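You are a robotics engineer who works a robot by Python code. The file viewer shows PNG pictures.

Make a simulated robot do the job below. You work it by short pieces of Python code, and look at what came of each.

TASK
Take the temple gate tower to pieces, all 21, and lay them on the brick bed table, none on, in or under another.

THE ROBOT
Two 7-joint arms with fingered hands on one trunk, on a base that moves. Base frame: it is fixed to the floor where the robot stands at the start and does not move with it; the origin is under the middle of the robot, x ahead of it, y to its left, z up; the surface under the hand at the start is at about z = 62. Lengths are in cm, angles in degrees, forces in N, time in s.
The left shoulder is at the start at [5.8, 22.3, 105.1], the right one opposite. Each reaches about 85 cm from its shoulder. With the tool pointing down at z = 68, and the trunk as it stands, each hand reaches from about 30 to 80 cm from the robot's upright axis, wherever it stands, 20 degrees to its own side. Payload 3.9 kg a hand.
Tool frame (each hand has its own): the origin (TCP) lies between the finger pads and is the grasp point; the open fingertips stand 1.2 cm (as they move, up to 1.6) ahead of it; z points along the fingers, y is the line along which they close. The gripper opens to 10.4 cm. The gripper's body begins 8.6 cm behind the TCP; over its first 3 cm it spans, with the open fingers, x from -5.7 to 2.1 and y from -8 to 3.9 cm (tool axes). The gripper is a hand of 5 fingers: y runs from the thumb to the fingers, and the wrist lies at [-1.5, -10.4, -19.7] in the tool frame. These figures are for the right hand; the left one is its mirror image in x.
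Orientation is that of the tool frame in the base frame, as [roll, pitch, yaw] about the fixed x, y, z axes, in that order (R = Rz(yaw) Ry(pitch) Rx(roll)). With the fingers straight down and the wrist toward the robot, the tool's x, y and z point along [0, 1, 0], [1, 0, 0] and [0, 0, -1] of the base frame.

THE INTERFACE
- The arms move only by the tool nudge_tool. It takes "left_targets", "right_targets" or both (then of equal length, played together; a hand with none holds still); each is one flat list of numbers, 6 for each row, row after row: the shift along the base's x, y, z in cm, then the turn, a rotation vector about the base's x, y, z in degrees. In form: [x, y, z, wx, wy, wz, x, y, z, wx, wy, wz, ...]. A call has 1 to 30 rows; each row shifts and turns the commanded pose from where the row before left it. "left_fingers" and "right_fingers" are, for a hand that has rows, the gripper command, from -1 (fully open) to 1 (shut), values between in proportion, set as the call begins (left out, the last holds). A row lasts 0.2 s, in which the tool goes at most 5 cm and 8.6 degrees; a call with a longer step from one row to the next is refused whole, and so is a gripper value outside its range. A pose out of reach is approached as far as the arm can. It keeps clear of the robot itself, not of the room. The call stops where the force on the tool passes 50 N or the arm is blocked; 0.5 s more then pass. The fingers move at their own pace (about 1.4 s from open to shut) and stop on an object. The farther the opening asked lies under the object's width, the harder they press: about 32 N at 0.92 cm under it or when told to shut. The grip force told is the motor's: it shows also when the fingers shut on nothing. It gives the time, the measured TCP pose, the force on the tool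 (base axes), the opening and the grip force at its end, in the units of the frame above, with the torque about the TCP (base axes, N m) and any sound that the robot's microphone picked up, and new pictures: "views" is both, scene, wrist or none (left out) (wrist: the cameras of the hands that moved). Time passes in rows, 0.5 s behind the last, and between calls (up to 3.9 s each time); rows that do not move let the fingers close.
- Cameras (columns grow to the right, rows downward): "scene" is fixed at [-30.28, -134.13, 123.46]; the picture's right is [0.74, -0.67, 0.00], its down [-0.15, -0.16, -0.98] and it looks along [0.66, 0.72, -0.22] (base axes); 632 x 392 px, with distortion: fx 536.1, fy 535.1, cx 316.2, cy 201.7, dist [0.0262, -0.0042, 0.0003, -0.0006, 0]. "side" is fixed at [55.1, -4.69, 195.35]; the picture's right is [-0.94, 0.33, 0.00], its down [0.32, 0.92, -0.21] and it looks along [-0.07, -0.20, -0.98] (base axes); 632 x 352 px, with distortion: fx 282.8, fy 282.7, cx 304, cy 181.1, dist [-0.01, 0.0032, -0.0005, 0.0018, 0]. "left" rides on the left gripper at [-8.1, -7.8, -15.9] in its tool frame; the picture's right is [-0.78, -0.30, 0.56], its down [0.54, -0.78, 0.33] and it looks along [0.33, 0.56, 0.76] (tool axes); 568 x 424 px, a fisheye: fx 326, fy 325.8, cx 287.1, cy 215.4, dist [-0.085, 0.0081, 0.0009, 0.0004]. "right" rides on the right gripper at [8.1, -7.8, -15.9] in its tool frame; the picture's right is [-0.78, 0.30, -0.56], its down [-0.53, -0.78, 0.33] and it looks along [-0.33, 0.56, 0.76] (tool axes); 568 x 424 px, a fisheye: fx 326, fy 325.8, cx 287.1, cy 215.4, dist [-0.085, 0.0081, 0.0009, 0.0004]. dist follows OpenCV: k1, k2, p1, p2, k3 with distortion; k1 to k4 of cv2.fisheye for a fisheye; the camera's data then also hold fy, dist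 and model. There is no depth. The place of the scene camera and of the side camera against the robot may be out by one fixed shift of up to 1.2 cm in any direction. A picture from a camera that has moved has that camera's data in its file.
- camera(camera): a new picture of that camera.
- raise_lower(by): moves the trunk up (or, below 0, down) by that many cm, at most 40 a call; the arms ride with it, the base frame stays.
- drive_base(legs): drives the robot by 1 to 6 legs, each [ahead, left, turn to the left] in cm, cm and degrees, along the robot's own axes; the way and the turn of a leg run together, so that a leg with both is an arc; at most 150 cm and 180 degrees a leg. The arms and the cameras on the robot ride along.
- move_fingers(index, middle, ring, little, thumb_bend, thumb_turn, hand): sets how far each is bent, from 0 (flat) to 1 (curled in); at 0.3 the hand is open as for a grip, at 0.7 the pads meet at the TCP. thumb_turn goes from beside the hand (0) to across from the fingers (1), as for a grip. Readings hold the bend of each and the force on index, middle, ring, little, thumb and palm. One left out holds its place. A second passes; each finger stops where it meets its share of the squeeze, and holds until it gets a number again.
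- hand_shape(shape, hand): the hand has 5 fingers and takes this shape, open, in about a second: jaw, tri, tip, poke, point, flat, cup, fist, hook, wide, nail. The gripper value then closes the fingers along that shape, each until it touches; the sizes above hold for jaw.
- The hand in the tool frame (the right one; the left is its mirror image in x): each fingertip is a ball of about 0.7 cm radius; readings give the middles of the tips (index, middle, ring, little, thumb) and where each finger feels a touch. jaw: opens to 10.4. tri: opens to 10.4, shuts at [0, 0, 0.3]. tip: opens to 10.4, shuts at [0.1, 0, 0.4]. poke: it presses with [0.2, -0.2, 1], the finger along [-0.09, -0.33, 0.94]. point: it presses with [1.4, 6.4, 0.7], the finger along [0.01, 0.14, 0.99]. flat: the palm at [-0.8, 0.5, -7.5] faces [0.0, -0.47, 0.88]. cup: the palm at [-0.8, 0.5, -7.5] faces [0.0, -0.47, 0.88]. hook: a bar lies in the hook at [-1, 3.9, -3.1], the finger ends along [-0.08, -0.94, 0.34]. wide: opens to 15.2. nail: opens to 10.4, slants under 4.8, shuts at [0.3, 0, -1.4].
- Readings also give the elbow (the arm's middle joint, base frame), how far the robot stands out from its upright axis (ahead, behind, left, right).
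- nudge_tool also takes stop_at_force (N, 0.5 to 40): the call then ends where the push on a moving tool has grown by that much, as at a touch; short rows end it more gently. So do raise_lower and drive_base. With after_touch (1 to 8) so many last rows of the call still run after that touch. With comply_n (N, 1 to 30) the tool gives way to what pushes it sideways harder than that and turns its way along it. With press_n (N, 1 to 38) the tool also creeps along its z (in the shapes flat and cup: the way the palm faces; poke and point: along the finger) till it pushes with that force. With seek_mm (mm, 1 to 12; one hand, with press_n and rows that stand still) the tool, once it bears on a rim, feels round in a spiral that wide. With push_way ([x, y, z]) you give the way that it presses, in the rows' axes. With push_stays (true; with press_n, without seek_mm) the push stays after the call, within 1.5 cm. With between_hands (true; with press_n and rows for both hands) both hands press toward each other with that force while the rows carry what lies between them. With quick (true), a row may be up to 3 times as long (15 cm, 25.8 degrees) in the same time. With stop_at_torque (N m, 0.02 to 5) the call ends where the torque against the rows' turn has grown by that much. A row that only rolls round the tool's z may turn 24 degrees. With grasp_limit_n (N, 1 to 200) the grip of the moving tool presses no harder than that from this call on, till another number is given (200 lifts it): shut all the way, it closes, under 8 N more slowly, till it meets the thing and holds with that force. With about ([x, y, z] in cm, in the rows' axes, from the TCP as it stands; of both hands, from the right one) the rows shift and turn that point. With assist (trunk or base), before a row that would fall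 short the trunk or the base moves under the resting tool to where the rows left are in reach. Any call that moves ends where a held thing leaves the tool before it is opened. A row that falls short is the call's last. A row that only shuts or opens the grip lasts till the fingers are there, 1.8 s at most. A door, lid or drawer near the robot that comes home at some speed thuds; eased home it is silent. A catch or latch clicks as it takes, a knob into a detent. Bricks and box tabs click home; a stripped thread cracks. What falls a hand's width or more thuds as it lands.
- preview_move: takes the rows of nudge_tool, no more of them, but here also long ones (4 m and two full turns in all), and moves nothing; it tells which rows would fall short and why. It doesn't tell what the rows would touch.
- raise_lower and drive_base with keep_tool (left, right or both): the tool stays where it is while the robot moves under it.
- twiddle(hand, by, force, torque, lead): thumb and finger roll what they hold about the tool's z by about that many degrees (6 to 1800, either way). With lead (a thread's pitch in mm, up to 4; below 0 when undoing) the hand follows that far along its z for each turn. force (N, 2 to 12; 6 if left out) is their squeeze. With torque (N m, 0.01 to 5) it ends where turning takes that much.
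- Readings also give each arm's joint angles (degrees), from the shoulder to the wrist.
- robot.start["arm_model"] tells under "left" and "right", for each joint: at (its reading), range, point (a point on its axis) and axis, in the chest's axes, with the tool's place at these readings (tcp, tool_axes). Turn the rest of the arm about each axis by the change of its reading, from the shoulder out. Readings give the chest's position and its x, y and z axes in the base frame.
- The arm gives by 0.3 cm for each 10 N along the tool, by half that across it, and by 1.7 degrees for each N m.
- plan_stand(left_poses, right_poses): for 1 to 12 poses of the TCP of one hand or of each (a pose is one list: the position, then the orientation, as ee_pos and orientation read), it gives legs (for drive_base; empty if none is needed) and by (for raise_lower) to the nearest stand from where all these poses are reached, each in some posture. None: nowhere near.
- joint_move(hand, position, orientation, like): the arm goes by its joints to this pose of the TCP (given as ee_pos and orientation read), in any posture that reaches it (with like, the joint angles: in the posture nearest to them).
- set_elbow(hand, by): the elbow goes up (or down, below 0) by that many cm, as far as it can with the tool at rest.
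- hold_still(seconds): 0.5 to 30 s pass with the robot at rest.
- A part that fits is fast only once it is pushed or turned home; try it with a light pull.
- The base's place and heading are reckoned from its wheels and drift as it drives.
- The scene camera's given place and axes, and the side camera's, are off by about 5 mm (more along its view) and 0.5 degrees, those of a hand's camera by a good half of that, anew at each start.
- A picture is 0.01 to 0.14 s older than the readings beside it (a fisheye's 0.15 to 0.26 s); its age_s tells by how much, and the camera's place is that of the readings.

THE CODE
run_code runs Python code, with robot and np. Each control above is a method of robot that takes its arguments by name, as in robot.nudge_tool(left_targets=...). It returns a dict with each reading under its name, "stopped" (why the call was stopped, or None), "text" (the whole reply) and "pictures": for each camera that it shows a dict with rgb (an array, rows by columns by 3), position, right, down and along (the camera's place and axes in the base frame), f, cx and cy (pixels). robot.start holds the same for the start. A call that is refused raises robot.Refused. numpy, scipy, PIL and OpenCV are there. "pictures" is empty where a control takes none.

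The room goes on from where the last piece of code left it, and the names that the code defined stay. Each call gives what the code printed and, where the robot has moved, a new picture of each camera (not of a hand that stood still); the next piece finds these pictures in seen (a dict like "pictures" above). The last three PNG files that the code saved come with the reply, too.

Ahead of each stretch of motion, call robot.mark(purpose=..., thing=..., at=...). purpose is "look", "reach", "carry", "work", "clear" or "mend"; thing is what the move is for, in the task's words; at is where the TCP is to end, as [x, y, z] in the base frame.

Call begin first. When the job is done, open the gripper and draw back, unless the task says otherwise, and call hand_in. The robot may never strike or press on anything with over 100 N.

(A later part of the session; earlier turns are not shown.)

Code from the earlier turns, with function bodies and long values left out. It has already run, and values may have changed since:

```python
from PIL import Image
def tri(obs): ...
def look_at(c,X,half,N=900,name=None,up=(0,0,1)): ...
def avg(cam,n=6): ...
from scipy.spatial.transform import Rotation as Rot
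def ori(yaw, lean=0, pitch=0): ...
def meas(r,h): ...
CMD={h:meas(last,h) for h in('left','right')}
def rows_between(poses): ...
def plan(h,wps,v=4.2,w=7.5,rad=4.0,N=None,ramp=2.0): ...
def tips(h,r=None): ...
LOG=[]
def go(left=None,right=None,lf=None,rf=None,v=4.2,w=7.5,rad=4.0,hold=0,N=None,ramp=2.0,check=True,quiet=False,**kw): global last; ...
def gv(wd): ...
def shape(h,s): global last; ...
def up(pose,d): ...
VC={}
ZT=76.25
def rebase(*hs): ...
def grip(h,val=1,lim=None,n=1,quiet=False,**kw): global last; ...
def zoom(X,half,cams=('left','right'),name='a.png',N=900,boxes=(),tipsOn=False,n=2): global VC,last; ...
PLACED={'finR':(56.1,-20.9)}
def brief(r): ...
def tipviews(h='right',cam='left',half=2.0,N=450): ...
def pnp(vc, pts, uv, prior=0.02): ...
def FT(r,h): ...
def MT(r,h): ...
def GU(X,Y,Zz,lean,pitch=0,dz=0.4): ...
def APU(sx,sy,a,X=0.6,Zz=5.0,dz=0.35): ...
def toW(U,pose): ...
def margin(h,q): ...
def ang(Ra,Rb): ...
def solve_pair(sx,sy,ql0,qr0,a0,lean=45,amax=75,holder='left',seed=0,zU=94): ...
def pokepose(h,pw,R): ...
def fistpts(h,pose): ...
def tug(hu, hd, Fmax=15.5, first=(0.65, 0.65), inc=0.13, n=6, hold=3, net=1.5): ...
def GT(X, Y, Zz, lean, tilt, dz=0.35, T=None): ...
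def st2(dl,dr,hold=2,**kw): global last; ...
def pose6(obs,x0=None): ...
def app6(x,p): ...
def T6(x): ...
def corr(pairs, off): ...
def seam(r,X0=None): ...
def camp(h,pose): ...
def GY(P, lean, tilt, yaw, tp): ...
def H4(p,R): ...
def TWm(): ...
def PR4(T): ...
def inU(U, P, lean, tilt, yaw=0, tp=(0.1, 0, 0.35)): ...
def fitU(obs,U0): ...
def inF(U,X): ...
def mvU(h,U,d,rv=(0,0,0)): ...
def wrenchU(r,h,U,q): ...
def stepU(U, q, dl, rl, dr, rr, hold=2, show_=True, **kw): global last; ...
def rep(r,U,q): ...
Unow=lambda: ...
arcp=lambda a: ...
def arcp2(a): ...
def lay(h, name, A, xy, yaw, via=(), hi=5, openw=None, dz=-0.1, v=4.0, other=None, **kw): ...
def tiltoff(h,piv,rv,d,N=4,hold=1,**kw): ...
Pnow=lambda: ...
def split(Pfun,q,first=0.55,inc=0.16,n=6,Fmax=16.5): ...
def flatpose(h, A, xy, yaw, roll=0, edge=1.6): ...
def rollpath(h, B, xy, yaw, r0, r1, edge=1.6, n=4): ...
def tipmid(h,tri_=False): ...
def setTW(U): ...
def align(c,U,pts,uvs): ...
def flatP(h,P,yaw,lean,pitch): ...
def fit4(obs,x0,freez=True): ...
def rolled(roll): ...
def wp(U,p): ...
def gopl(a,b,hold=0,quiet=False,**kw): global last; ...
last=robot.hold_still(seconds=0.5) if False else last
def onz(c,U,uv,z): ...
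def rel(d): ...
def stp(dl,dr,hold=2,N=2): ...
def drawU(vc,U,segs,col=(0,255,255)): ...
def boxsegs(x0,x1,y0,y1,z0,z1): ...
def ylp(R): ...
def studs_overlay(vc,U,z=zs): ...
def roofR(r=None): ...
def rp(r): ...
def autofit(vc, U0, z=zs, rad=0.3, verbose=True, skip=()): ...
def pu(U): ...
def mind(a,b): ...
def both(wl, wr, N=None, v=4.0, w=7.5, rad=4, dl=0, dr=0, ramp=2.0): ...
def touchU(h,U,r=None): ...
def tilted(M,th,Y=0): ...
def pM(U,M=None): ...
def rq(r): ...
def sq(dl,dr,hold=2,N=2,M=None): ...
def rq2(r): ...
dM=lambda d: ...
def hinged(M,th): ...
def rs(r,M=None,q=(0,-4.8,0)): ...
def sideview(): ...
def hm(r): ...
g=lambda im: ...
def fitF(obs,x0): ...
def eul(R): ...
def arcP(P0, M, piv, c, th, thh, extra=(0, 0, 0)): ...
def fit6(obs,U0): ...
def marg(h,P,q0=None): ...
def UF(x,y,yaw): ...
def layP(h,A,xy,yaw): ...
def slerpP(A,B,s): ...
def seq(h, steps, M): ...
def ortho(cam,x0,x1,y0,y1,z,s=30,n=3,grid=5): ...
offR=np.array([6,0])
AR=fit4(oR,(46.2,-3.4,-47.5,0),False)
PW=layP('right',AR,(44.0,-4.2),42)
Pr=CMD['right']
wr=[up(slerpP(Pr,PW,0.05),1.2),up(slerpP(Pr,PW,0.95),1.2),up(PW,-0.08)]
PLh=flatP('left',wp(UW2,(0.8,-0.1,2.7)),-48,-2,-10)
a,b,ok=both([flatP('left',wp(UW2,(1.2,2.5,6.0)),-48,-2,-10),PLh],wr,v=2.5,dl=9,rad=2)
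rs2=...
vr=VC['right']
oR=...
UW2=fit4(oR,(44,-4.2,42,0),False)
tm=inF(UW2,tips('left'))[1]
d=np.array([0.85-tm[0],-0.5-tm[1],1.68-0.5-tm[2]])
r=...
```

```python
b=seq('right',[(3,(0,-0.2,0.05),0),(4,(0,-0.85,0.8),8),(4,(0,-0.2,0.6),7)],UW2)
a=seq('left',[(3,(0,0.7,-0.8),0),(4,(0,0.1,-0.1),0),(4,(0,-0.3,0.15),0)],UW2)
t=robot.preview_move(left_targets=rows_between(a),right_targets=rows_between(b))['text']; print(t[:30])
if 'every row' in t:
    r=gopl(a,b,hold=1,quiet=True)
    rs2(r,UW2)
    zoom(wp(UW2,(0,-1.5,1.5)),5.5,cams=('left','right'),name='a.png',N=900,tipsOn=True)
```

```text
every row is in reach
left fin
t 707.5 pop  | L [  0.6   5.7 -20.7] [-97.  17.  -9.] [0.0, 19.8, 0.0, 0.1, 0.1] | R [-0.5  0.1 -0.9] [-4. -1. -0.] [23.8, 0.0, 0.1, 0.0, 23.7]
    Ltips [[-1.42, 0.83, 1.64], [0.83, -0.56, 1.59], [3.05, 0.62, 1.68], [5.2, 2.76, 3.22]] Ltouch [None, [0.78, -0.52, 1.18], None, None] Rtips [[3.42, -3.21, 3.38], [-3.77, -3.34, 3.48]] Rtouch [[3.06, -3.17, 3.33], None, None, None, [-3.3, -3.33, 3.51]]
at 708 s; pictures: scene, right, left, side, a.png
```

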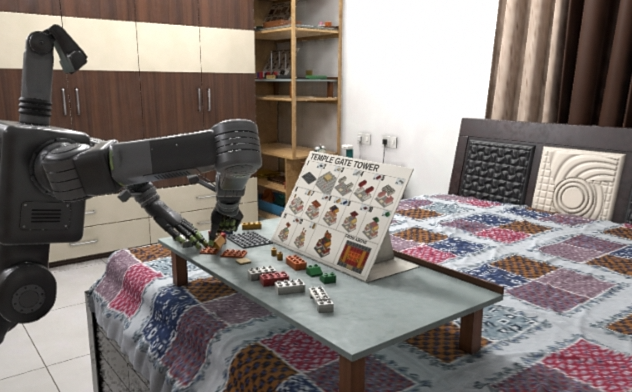

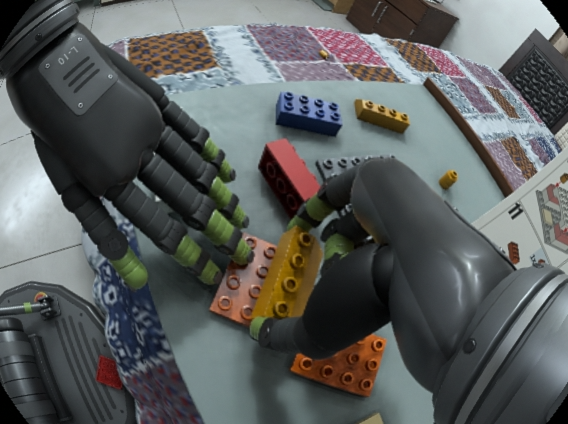

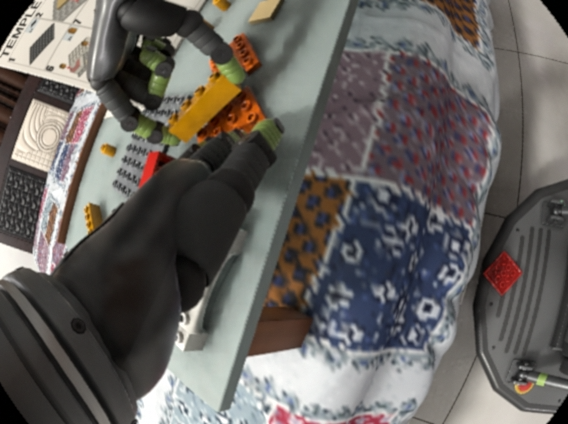

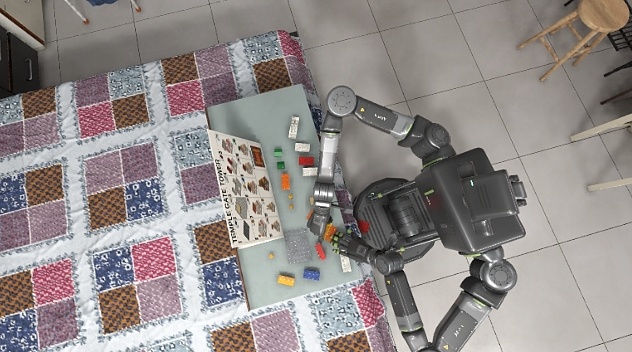

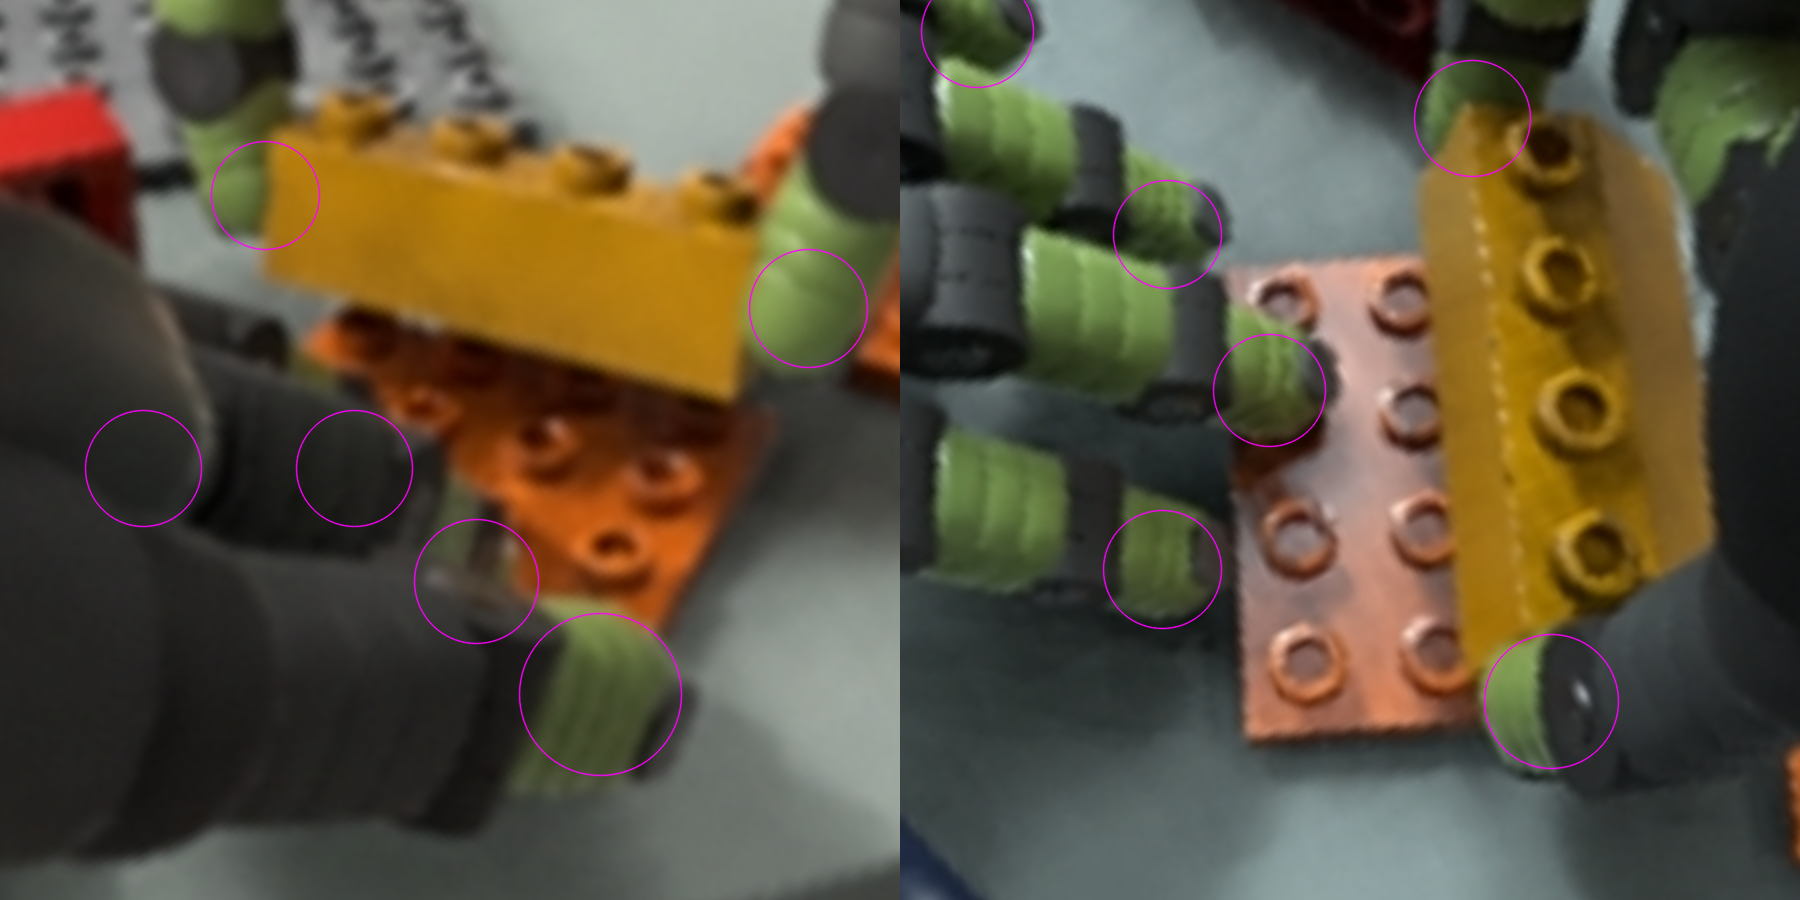

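```python
vl,vr=VC['left'],VC['right']
oR=[(vr,p,np.array(uv)+offR) for p,uv in[((2.4,.8,2.35),(648,147)),((0.8,.8,2.35),(662,272)),((-0.8,.8,2.35),(680,407)),((-2.4,.8,2.35),(698,549)),((3.2,1.6,1.92),(566,105)),((3.2,1.6,0),(520,180)),((-3.2,1.6,0),(564,672))]]
r0=[x for x in LOG if abs(x['t']-704.9)<0.05][0]
AY0=H4(*meas(last,'right'))@np.linalg.inv(H4(*meas(r0,'right')))@UW2@T6([-0.15,-3.2,0.64,0,0,0]); pM(AY0,UW2)
AY=fit6(oR,AY0); pM(AY,UW2); print(touchU('right',AY))
cR=avg('right',3); cS=avg('side',4); cC=avg('scene',3)
F0=np.array([87.3,38,62.8])
ims=[look_at(c,F0,6,600,up=(0,0,1) if c is not cS else (1,0,0)) for c in(cR,cS,cC)]
Image.fromarray(np.hstack([v['rgb'] for v in ims])).save('a.png'); VF=ims
print(last['stands out'],last['robot x, y, heading'],last['trunk travel left (down, up)'],last['chest position'],last['chest axes'])
for yw,pt in[(0,0),(0,20),(0,35),(10,45),(-45,0),(-80,0)]:
    R=ori(yw,0,pt); p=[float(x) for x in F0+[0,0,0.5]]+[float(x) for x in eul(R)]
    q=robot.plan_stand(left_poses=[p]); print(yw,pt,{k:q[k] for k in q if k in('legs','by')})
```

```text
[-0.02 -4.16  1.83] [15.3 -0.1  0.3]
 rms 1.3
[ 0.28 -4.26  1.39] [13.7 -2.5 -0.1]
[[2.86, 1.5, 1.51], None, None, None, [-3.49, 1.44, 1.99]]
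[53.8, 42.3, 47.3, 51.2] [-0.09, -0.04, -0.1] [-17.8, 21.4] [1.81, -0.11, 106.0] [[0.9869, 0.0001, -0.1616], [0.0, 1.0, 0.0007], [0.1616, -0.0007, 0.9869]]
0 0 {'legs': [[0.0, 30.0, 0.0], [0.0, 0.0, -60.0]], 'by': -10.0}
0 20 {'legs': [[0.0, 22.5, 0.0], [0.0, 0.0, -30.0]], 'by': -10.0}
0 35 {'legs': [[0.0, 22.5, 0.0], [0.0, 0.0, -30.0]], 'by': -10.0}
10 45 {'legs': [[0.0, 15.0, 0.0], [0.0, 0.0, -30.0]], 'by': -10.0}
-45 0 {'legs': [[0.0, 37.5, 0.0], [0.0, 0.0, -60.0]], 'by': -10.0}
-80 0 {'legs': [[37.5, 97.5, 0.0], [0.0, 0.0, -90.0]], 'by': -10.0}
at 708 s; pictures: scene, side, a.png
```

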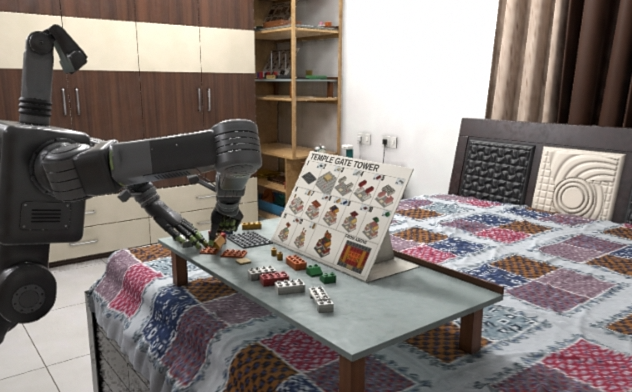

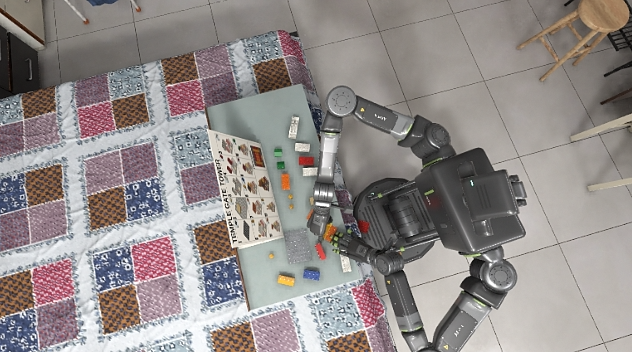

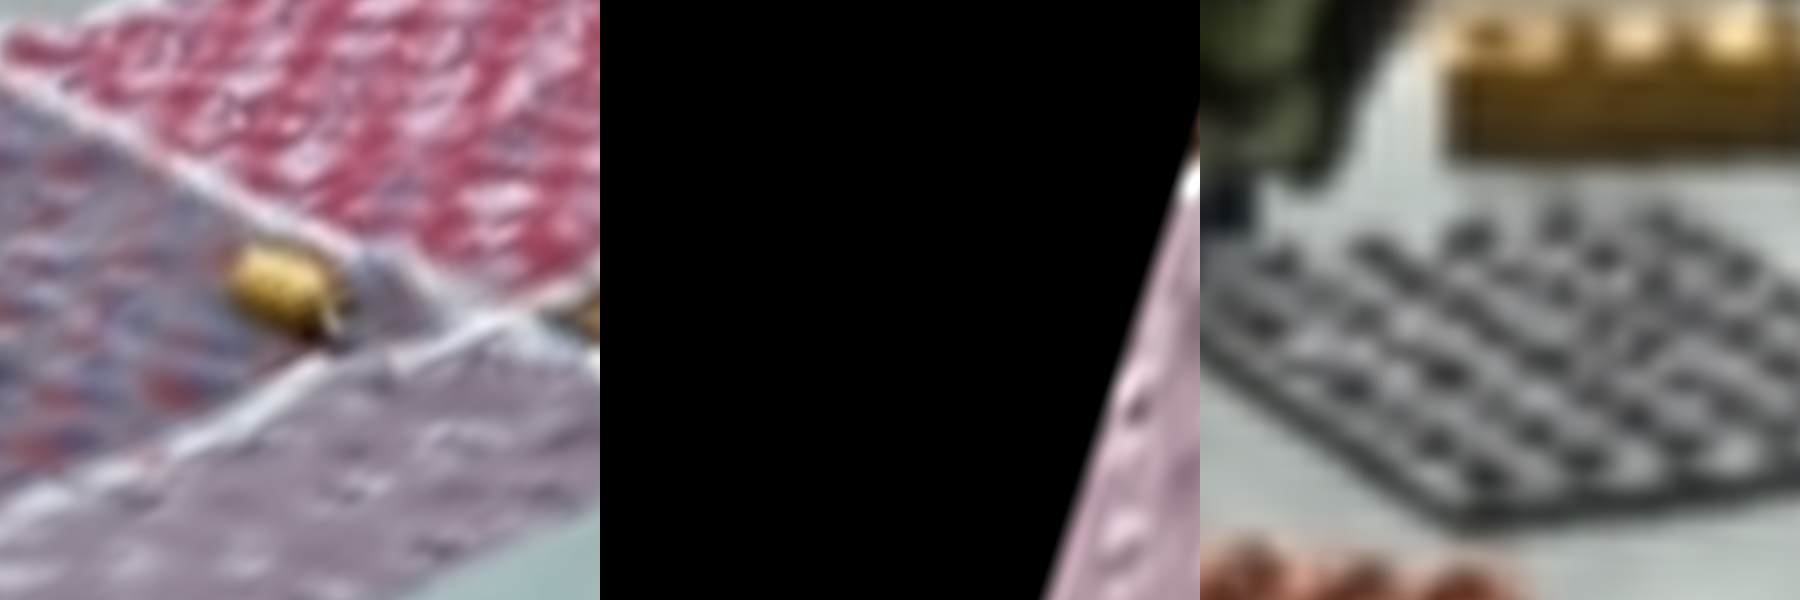

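```python
AY=UW2@T6([-0.1,-4.2,1.78,14.5,-0.8,0.1]); print(touchU('right',AY))
PY=layP('right',AY,(46.0,-26.0),0); print(PY[0],ylp(PY[1]))
Pl=CMD['left']; Pr=CMD['right']
wr=[(Pr[0]+[0.3,-0.5,3.0],Pr[1]),up(PY,4.5),up(PY,0.75)]
b=plan('right',wr,4.2,7.5,3,None,2.5); n=len(b)-1
a=plan('left',[(Pl[0]+UW2[:3,:3]@np.array([0,-0.9,2.2]),Pl[1]),(Pl[0]+np.array([1.5,1.5,9.5]),Pl[1])],1,7.5,0.8,n,2.0)
t=robot.preview_move(left_targets=rows_between(a),right_targets=rows_between(b))['text']; print(n,t[:30],mind(a,b))
if 'every row' in t:
    robot.mark(purpose='carry',thing='right yellow slope',at=[float(x) for x in PY[0]])
    r=gopl(a,b,quiet=True)
    e=meas(r,'right')[0]-CMD['right'][0]
    r=go(right=[up(PY,-0.08-e[2])],N=3,hold=1,quiet=True,rf=1,grasp_limit_n=9)
    print(r['right_wrist_force'],meas(r,'right')[0]-PY[0],r['left_finger forces'],r['right_finger forces'],r.get('heard'))
    zoom(np.array([46,-26,77.5]),7,cams=('right',),name='b.png',N=700)
    Image.fromarray(ortho('side',34,86,-76,18,ZT+1,14)).save('a.png')
```

```text
[[3.18, 1.37, 1.2], None, None, None, [-3.17, 1.29, 1.5]]
[ 45.99 -24.68  77.93] [-0.2 -4.6 -0.9]
Traceback (most recent call last):
  File "code388", line 7, in <module>
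    t=robot.preview_move(left_targets=rows_between(a),right_targets=rows_between(b))['text']; print(n,t[:30],mind(a,b))
      ~~~~~~~~~~~~~~~~~~^^^^^^^^^^^^^^^^^^^^^^^^^^^^^^^^^^^^^^^^^^^^^^^^^^^^^^^^^^^^
Refused: give rows for one hand, or as many for the one as for the other
at 708 s; pictures: none, as the robot has not moved
```

```python
wl=[(Pl[0]+UW2[:3,:3]@np.array([0,-0.9,2.2]),Pl[1]),(Pl[0]+np.array([1.5,1.5,9.5]),Pl[1])]
a=plan('left',wl,1.2,7.5,0.8,None,2.0); n=max(len(a),len(b))-1
a=plan('left',wl,1.2,7.5,0.8,n,2.0); b=plan('right',wr,4.2,7.5,3,n,2.5)
t=robot.preview_move(left_targets=rows_between(a),right_targets=rows_between(b))['text']; print(n,t[:30],mind(a,b))
if 'every row' in t:
    robot.mark(purpose='carry',thing='right yellow slope',at=[float(x) for x in PY[0]])
    r=gopl(a,b,quiet=True)
    e=meas(r,'right')[0]-CMD['right'][0]
    r=go(right=[up(PY,-0.08-e[2])],N=3,hold=1,quiet=True,rf=1,grasp_limit_n=9)
    print(r['right_wrist_force'],meas(r,'right')[0]-PY[0],r['left_finger forces'],r['right_finger forces'],r.get('heard'))
    zoom(np.array([46,-26,77.5]),7,cams=('right',),name='b.png',N=700)
    Image.fromarray(ortho('side',34,86,-76,18,ZT+1,14)).save('a.png')
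```

```text
11 every row is in reach
left fin 18.049203381074324
[-0.3, 0.8, 2.6] [-0.03  0.16  0.09] [0.0, 0.0, 0.0, 0.1, 0.1, 0.0] [10.6, 0.1, 0.0, 0.1, 11.0, 0.1] None
at 711 s; pictures: scene, right, left, side, b.png, a.png
```

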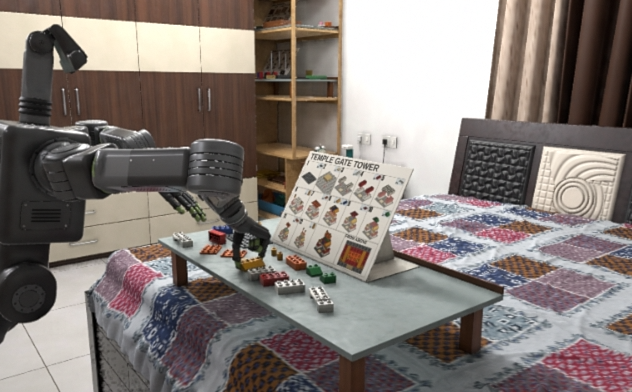

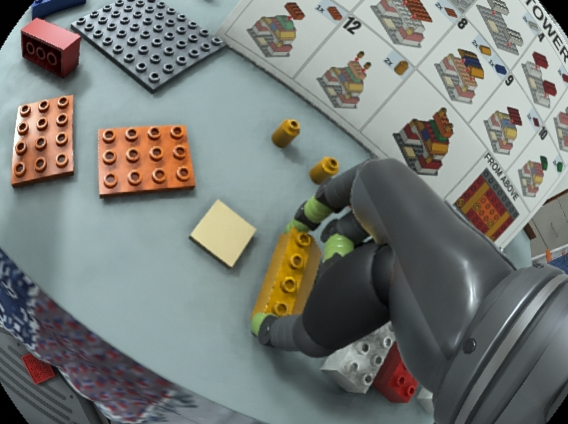

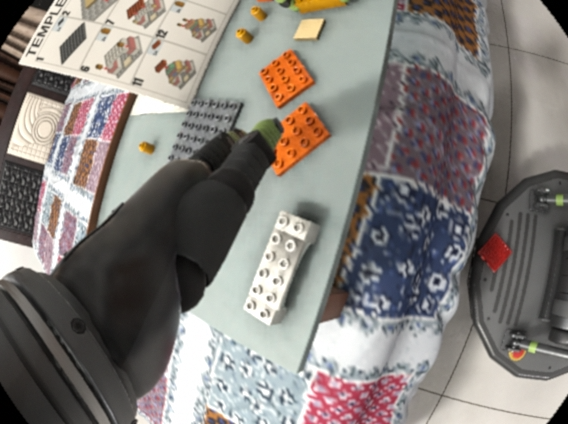

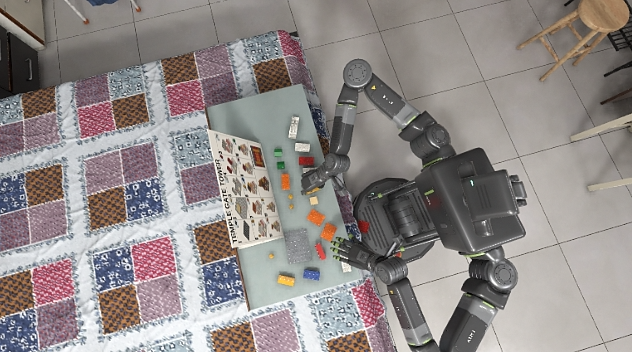

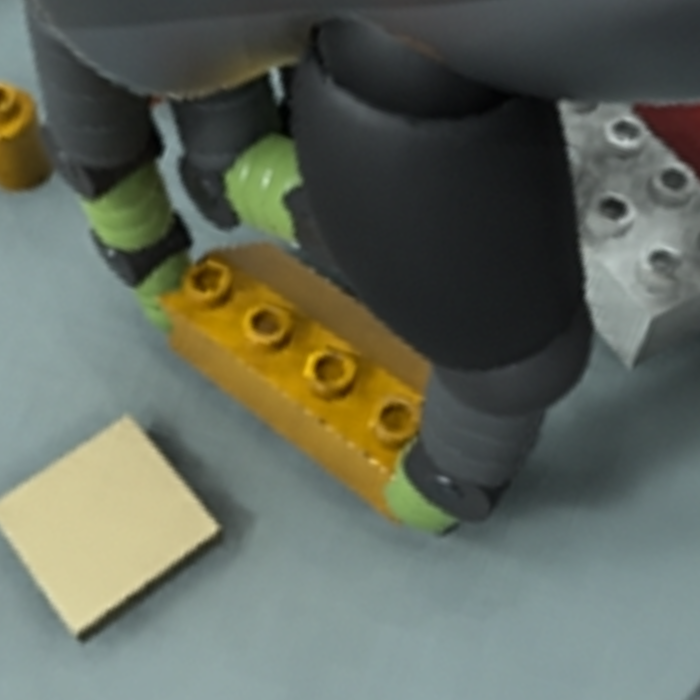

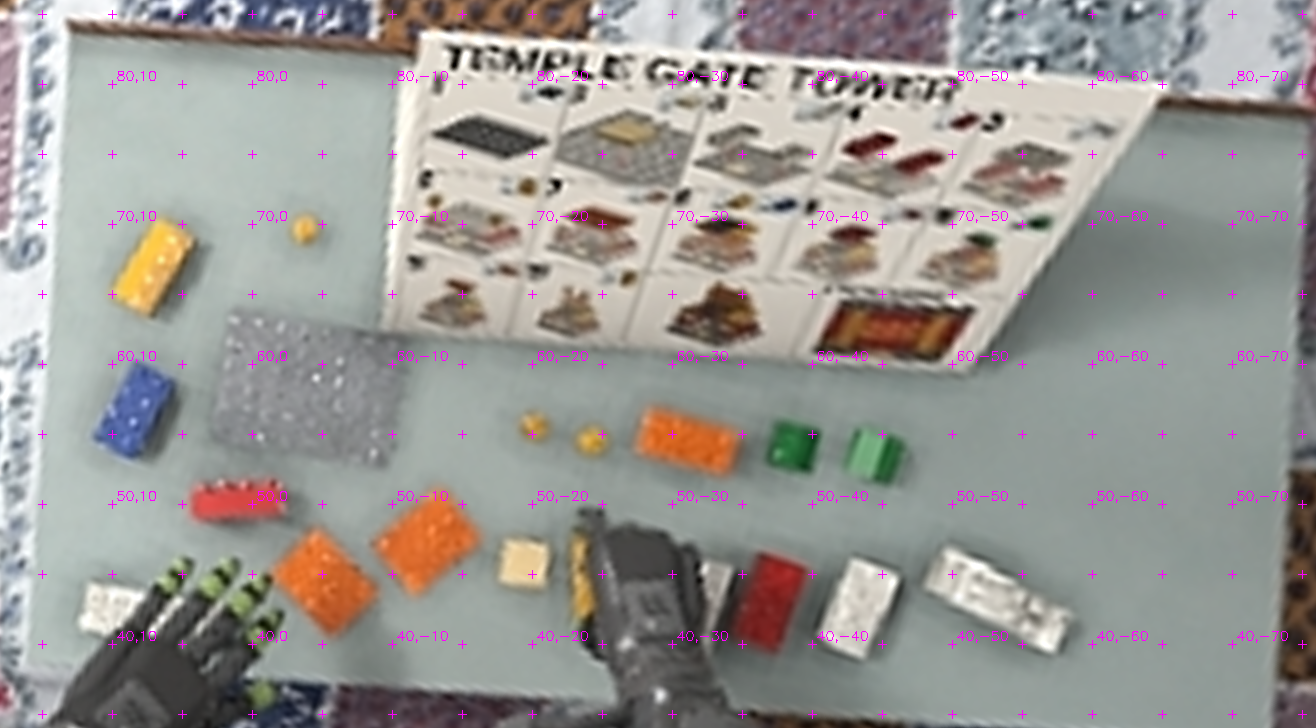

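```python
cL=avg('left',6); cR=avg('right',6); cS=avg('side',6)
P0=np.array([21,-2.8,25.5])
VP=[look_at(c,P0,9,640,up=(1,0,0)) for c in(cL,cR,cS)]
Image.fromarray(np.hstack([v['rgb'] for v in VP])).save('a.png')
Image.fromarray(np.hstack([ortho(cL,-20,45,-40,40,24.5,11),ortho(cS,-20,45,-40,40,24.5,11)])).save('b.png')
Image.fromarray(ortho(cS,-130,110,-90,70,0,5,grid=10)).save('c.png')
```

```text
at 711 s; pictures: a.png, b.png, c.png
```

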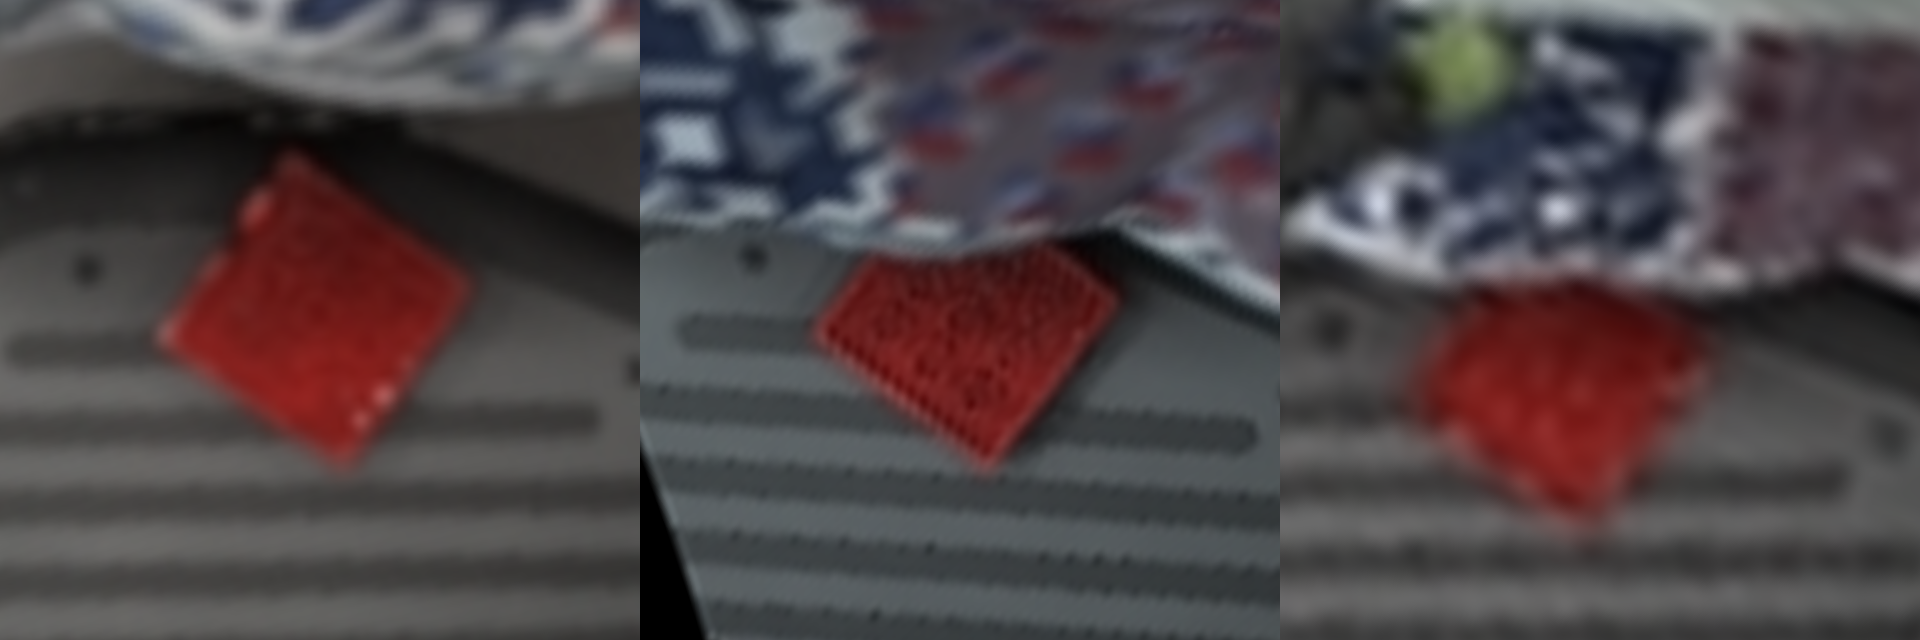

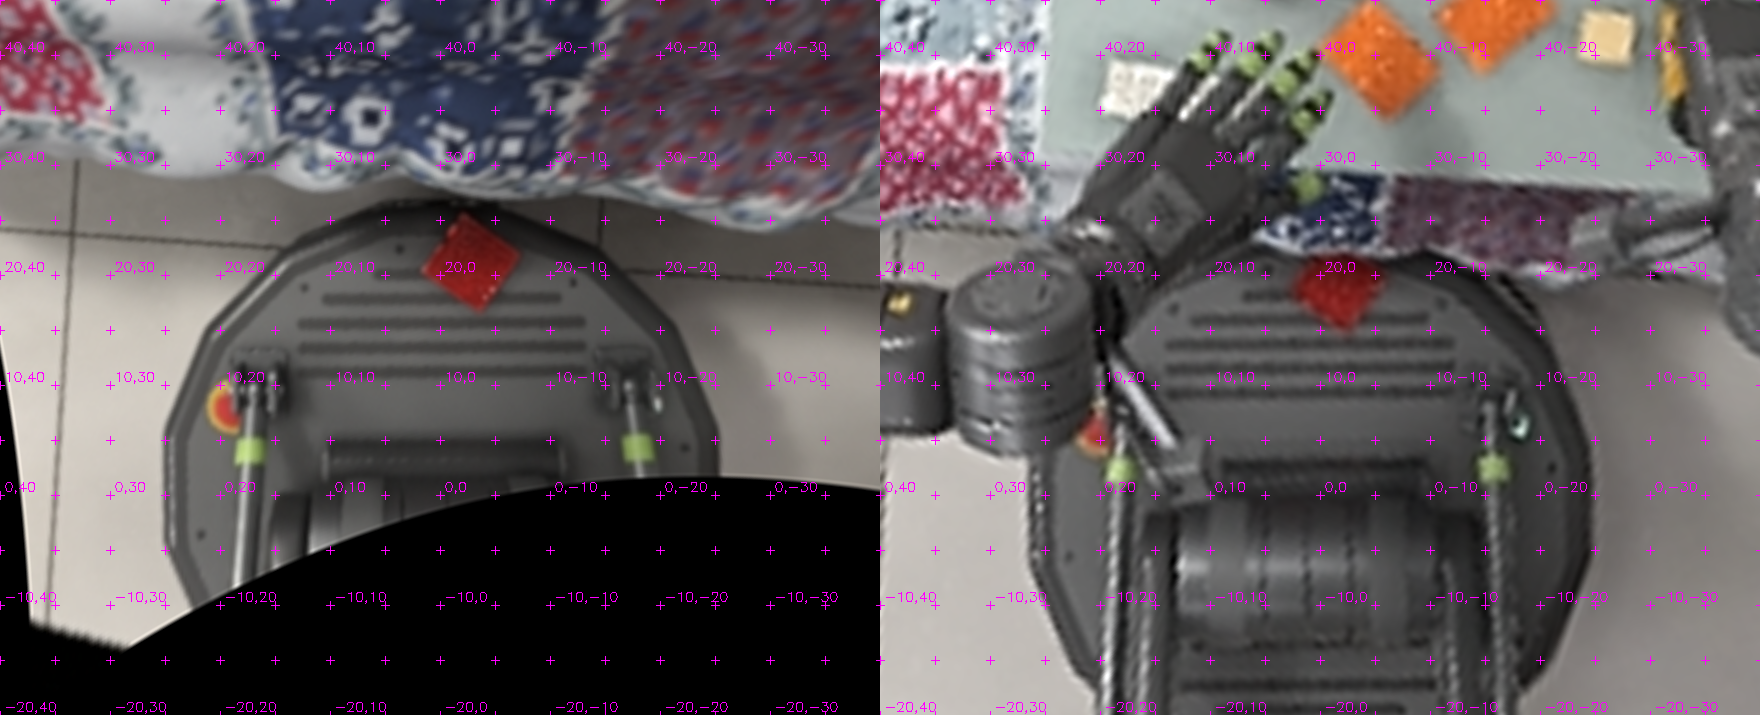

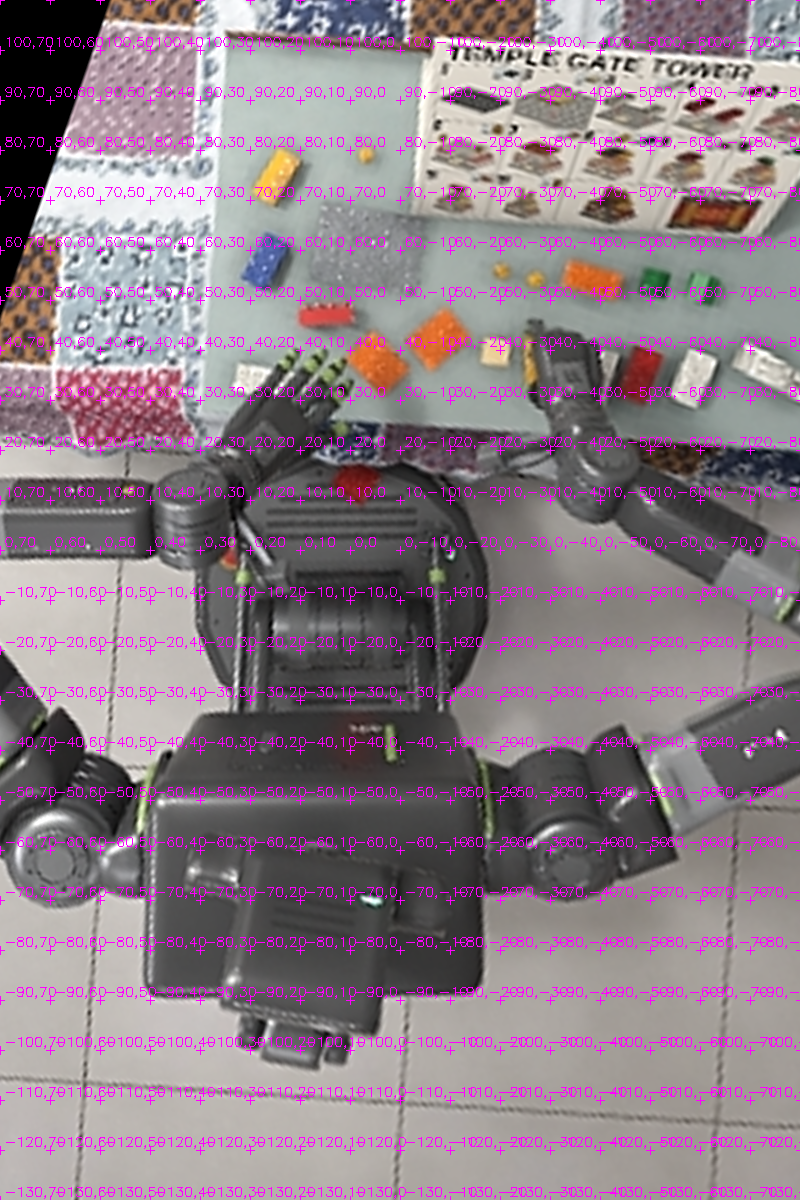

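```python
PLACED['yellowR']=(46,-26)
Pr=CMD['right']; Pl=CMD['left']
PRt=(np.array([44,-24,ZT+9]),ori(30,0,0)); PLt=(np.array([44,24,ZT+13]),ori(-25,0,-5))
a,b,ok=both([PLt],[up(Pr,5),PRt],v=4,rad=3)
if ok:
    robot.mark(purpose='clear',thing='right yellow slope',at=[float(x) for x in PRt[0]])
    grip('right',gv(7.7),quiet=True)
    r=gopl(a,b,quiet=True)
    print(r['stands out'],r['robot x, y, heading'])
for yw in(53,143,-37):
    for z in(25,):
        p=[21.1,-2.8,z]+[float(x) for x in eul(ori(yw,0,0))]
        q=robot.plan_stand(right_poses=[p]); print(yw,z,{k:q[k] for k in q if k in('legs','by')})
Image.fromarray(ortho('side',34,86,-76,18,ZT+1,14)).save('a.png')
```

```text
rows 8 cam gap 24.6 every row is in reach
left fingertips at the last pose, as now bent (base frame): [[52.2, 18.9, 90.9], [54.0, 20.6, 90.4], [54.3, 22.9, 90.9], [53.2, 25.8, 92.3], [47.7, 17.9, 93.6]]
right fingertips at the last pose, as now bent (base frame): [[46.8, -22.1, 84.9], [44.2, -24.6, 91.2], [44.8, -26.1,
[55.5, 42.2, 59.5, 60.4] [-0.1, -0.04, -0.1]
53 25 {'legs': [[-7.5, 7.5, 0.0]], 'by': -10.0}
143 25 {'legs': [[0.0, 22.5, 0.0]], 'by': -10.0}
-37 25 {'legs': [[-7.5, 15.0, 0.0]], 'by': -10.0}
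at 715 s; pictures: scene, right, left, side, a.png
```

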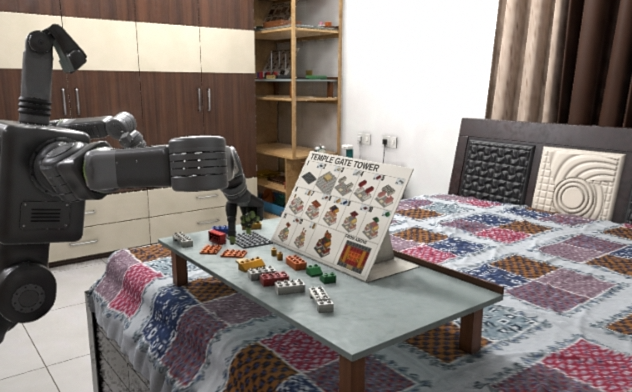

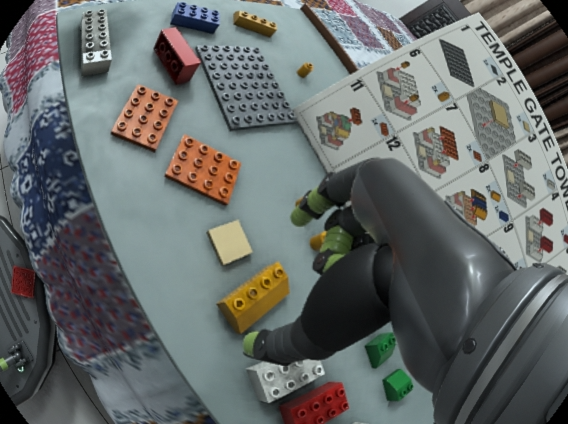

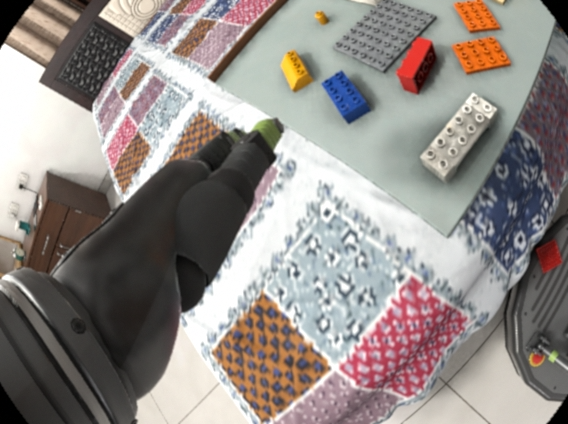

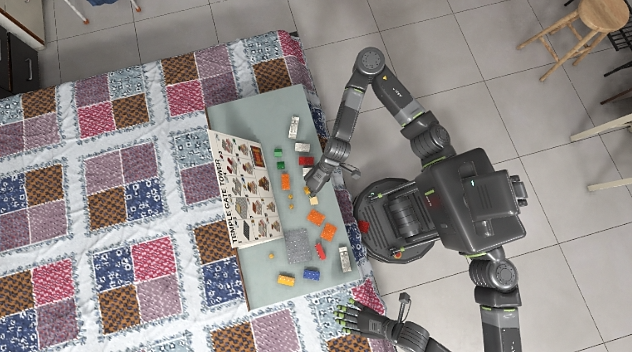

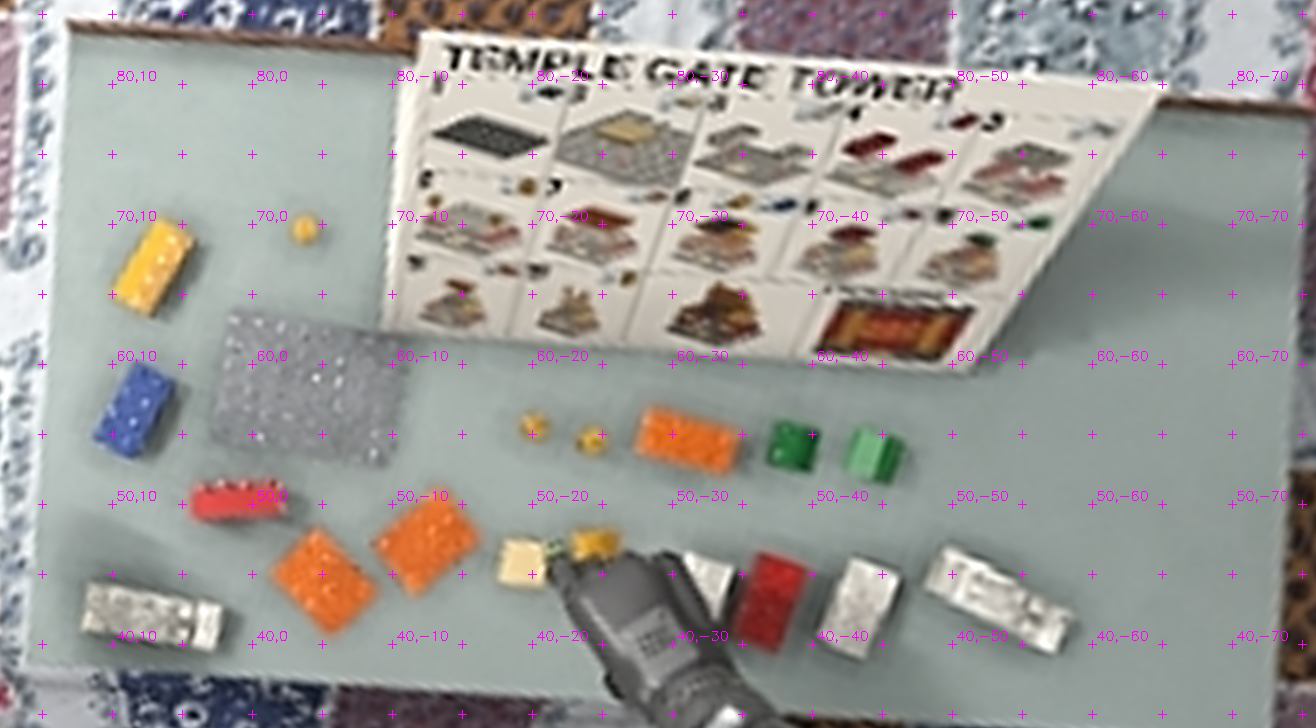

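```python
def pv1(h,P,via=()):
    pl=[CMD[h]]+list(via)+[P]
    rows=[]
    for A,B in zip(pl[:-1],pl[1:]):
        rows+=[float(x) for x in np.r_[B[0]-A[0],Rot.from_matrix(B[1]@A[1].T).as_rotvec(degrees=True)]]
    return robot.preview_move(**{h+'_targets':rows})['text'].split('\n')[0]
PP=np.array([21.1,-2.8,25.6])
for h,yws in(('right',(53,143,-37)),('left',(-37,-127,53))):
    for yw in yws:
        print(h,yw,pv1(h,(PP,ori(yw,0,0)),via=[(np.array([40,-15 if h=='right' else 15,60]),ori(yw if abs(yw)<60 else yw/2,0,0))]))
```

```text
right 53 right hand would fall short: row 2 (row 2: joint 5, 7 at its end (1 is at the shoulder); short by 17.1 cm and 0.0 degrees; no clear posture reaches the last pose from here; it does with the base -7.1 cm ahead and 7.1 to the left and the trunk moved by -15.0; with assist the robot looks for a place from which the rows are in reach)
right 143 right hand would fall short: row 2 (row 2: joint 3, 5 at its end (1 is at the shoulder); short by 16.9 cm and 31.0 degrees; no clear posture reaches the last pose from here; it does with the base -14.1 cm ahead and 14.1 to the left and the trunk moved by -15.0; with assist the robot looks for a place from which the rows are in reach)
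right -37 right hand would fall short: row 2 (row 2: the arm would meet the robot's body; short by 4.3 cm and 0.0 degrees; no clear posture reaches the last pose from here; it does with the base -14.1 cm ahead and 14.1 to the left and the trunk moved by -15.0; with assist the robot looks for a place from which the rows are in reach)
left -37 every row is in reach
left -127 left hand would fall short: row 2 (row 2: joint 3 at its end (1 is at the shoulder); short by 3.7 cm and 6.0 degrees; the last pose is in reach with the trunk moved by -10.0 cm; with assist the robot looks for a place from which the rows are in reach)
left 53 left hand would fall short: row 2 (row 2: the arm would meet the robot's body; short by 9.9 cm and 0.0 degrees; the last pose is in reach with the trunk moved by -10.0 cm; with assist the robot looks for a place from which the rows are in reach)
at 715 s; pictures: scene, side
```

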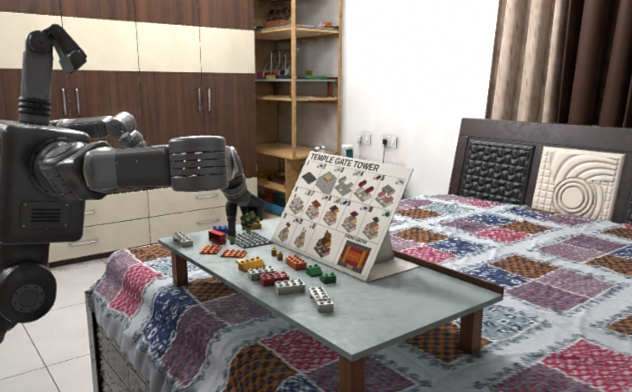

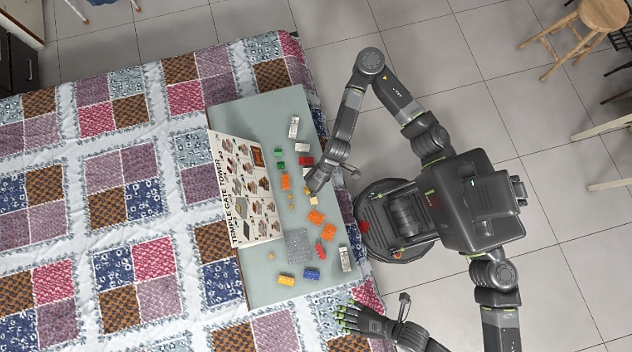

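```python
def ps(h,p,R):
    q=robot.plan_stand(**{h+'_poses':[[float(x) for x in p]+[float(x) for x in eul(R)]]}); return (q.get('legs'),q.get('by'))
for z in(30,28,27,26.5,26,25.5):
    print('R tip z',z,ps('right',(21.1,-2.8,z),ori(53)), ' L flat',ps('left',(21.1,-2.8,z-1.5),ori(-37)))
# corners from the earlier virtual views
cl,cr,cs=VP
for a_,b_ in(((472,285),(1120-640,297)),((345,472),(988-640,476)),((160,337),(812-640,335))):
    print(tri([(cl,a_),(cr,b_)]) if True else 0)
```

```text
R tip z 30 ([], -10.0)  L flat ([], -10.0)
R tip z 28 ([], -10.0)  L flat ([], -10.0)
R tip z 27 ([], -10.0)  L flat ([], -10.0)
R tip z 26.5 ([], -10.0)  L flat ([[0.0, -7.5, 0.0]], -10.0)
R tip z 26 ([[-7.5, 7.5, 0.0]], -10.0)  L flat ([[0.0, -7.5, 0.0]], -10.0)
R tip z 25.5 ([[-7.5, 7.5, 0.0]], -10.0)  L flat ([[0.0, -7.5, 0.0]], -10.0)
(array([21.83, -7.24, 24.98]), [array([1.4, 2.5]), array([-1.3, -2.6])])
(array([16.55, -3.58, 25.5 ]), [array([2. , 3.5]), array([-1.7, -3.6])])
(array([20.4 ,  1.62, 25.33]), [array([2.4, 4.4]), array([-2.1, -4.4])])
at 715 s; pictures: scene, side
```

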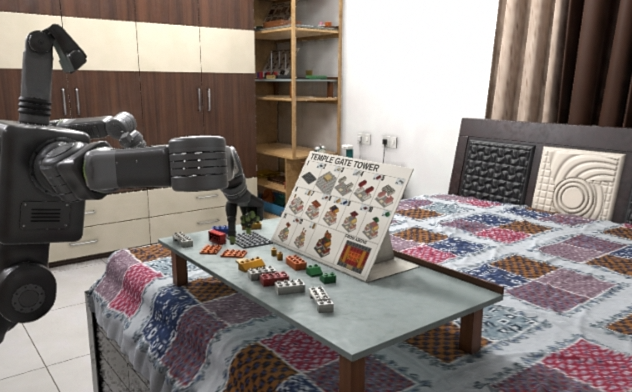

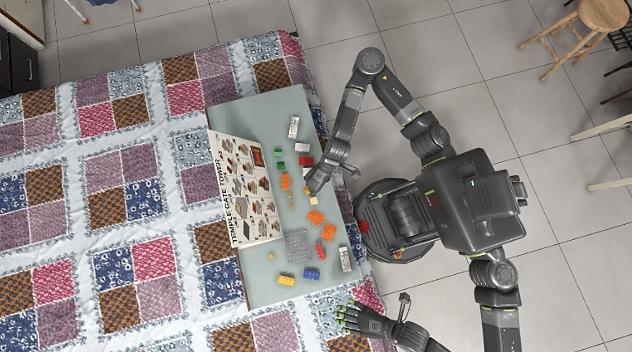

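```python
robot.mark(purpose='mend',thing='red 4x4 plate that fell onto the robot base',at=[-3.9,-2.8,25.5])
r=robot.drive_base(legs=[[-25,0,0]],stop_at_force=25); last=r; LOG.append(r); rebase()
print(r['text'][:400]); print(r['robot x, y, heading'],r['stopped'],r['t'])
cS=avg('side',4); cR=avg('right',3)
x0,y0,h0=r['robot x, y, heading']; P1=np.array([x0+21.2,y0-2.8,25.3])
Image.fromarray(np.hstack([look_at(c,P1,12,700,up=(1,0,0))['rgb'] for c in(cR,cS)])).save('a.png')
```

```text
t: 720.5
left_ee_pos: [18.94, 24.41, 89.55]
left_orientation: [-175.0, 0.1, 65.4]
left_wrist_force: [1.2, -0.6, -0.1]
left_moment: [0.0, -0.03, -0.04]
left_grip_width: 0.0
left_gripper_force: 0.0
left_shape: flat
left_bend: [0.0, 0.0, 0.0, 0.01, 0.32, 0.0]
left_finger forces: [0.1, 0.1, 0.0, 0.0, 0.0, 0.1]
left_fingertips: [[-1.18, 9.63, -2.43], [1.06, 10.62, -1.88], [3.29, 9.8, -2.3], [5.48, 7.52
[-24.77, -0.05, 0.6] None 720.5
at 720 s; pictures: scene, right, left, side, a.png
```

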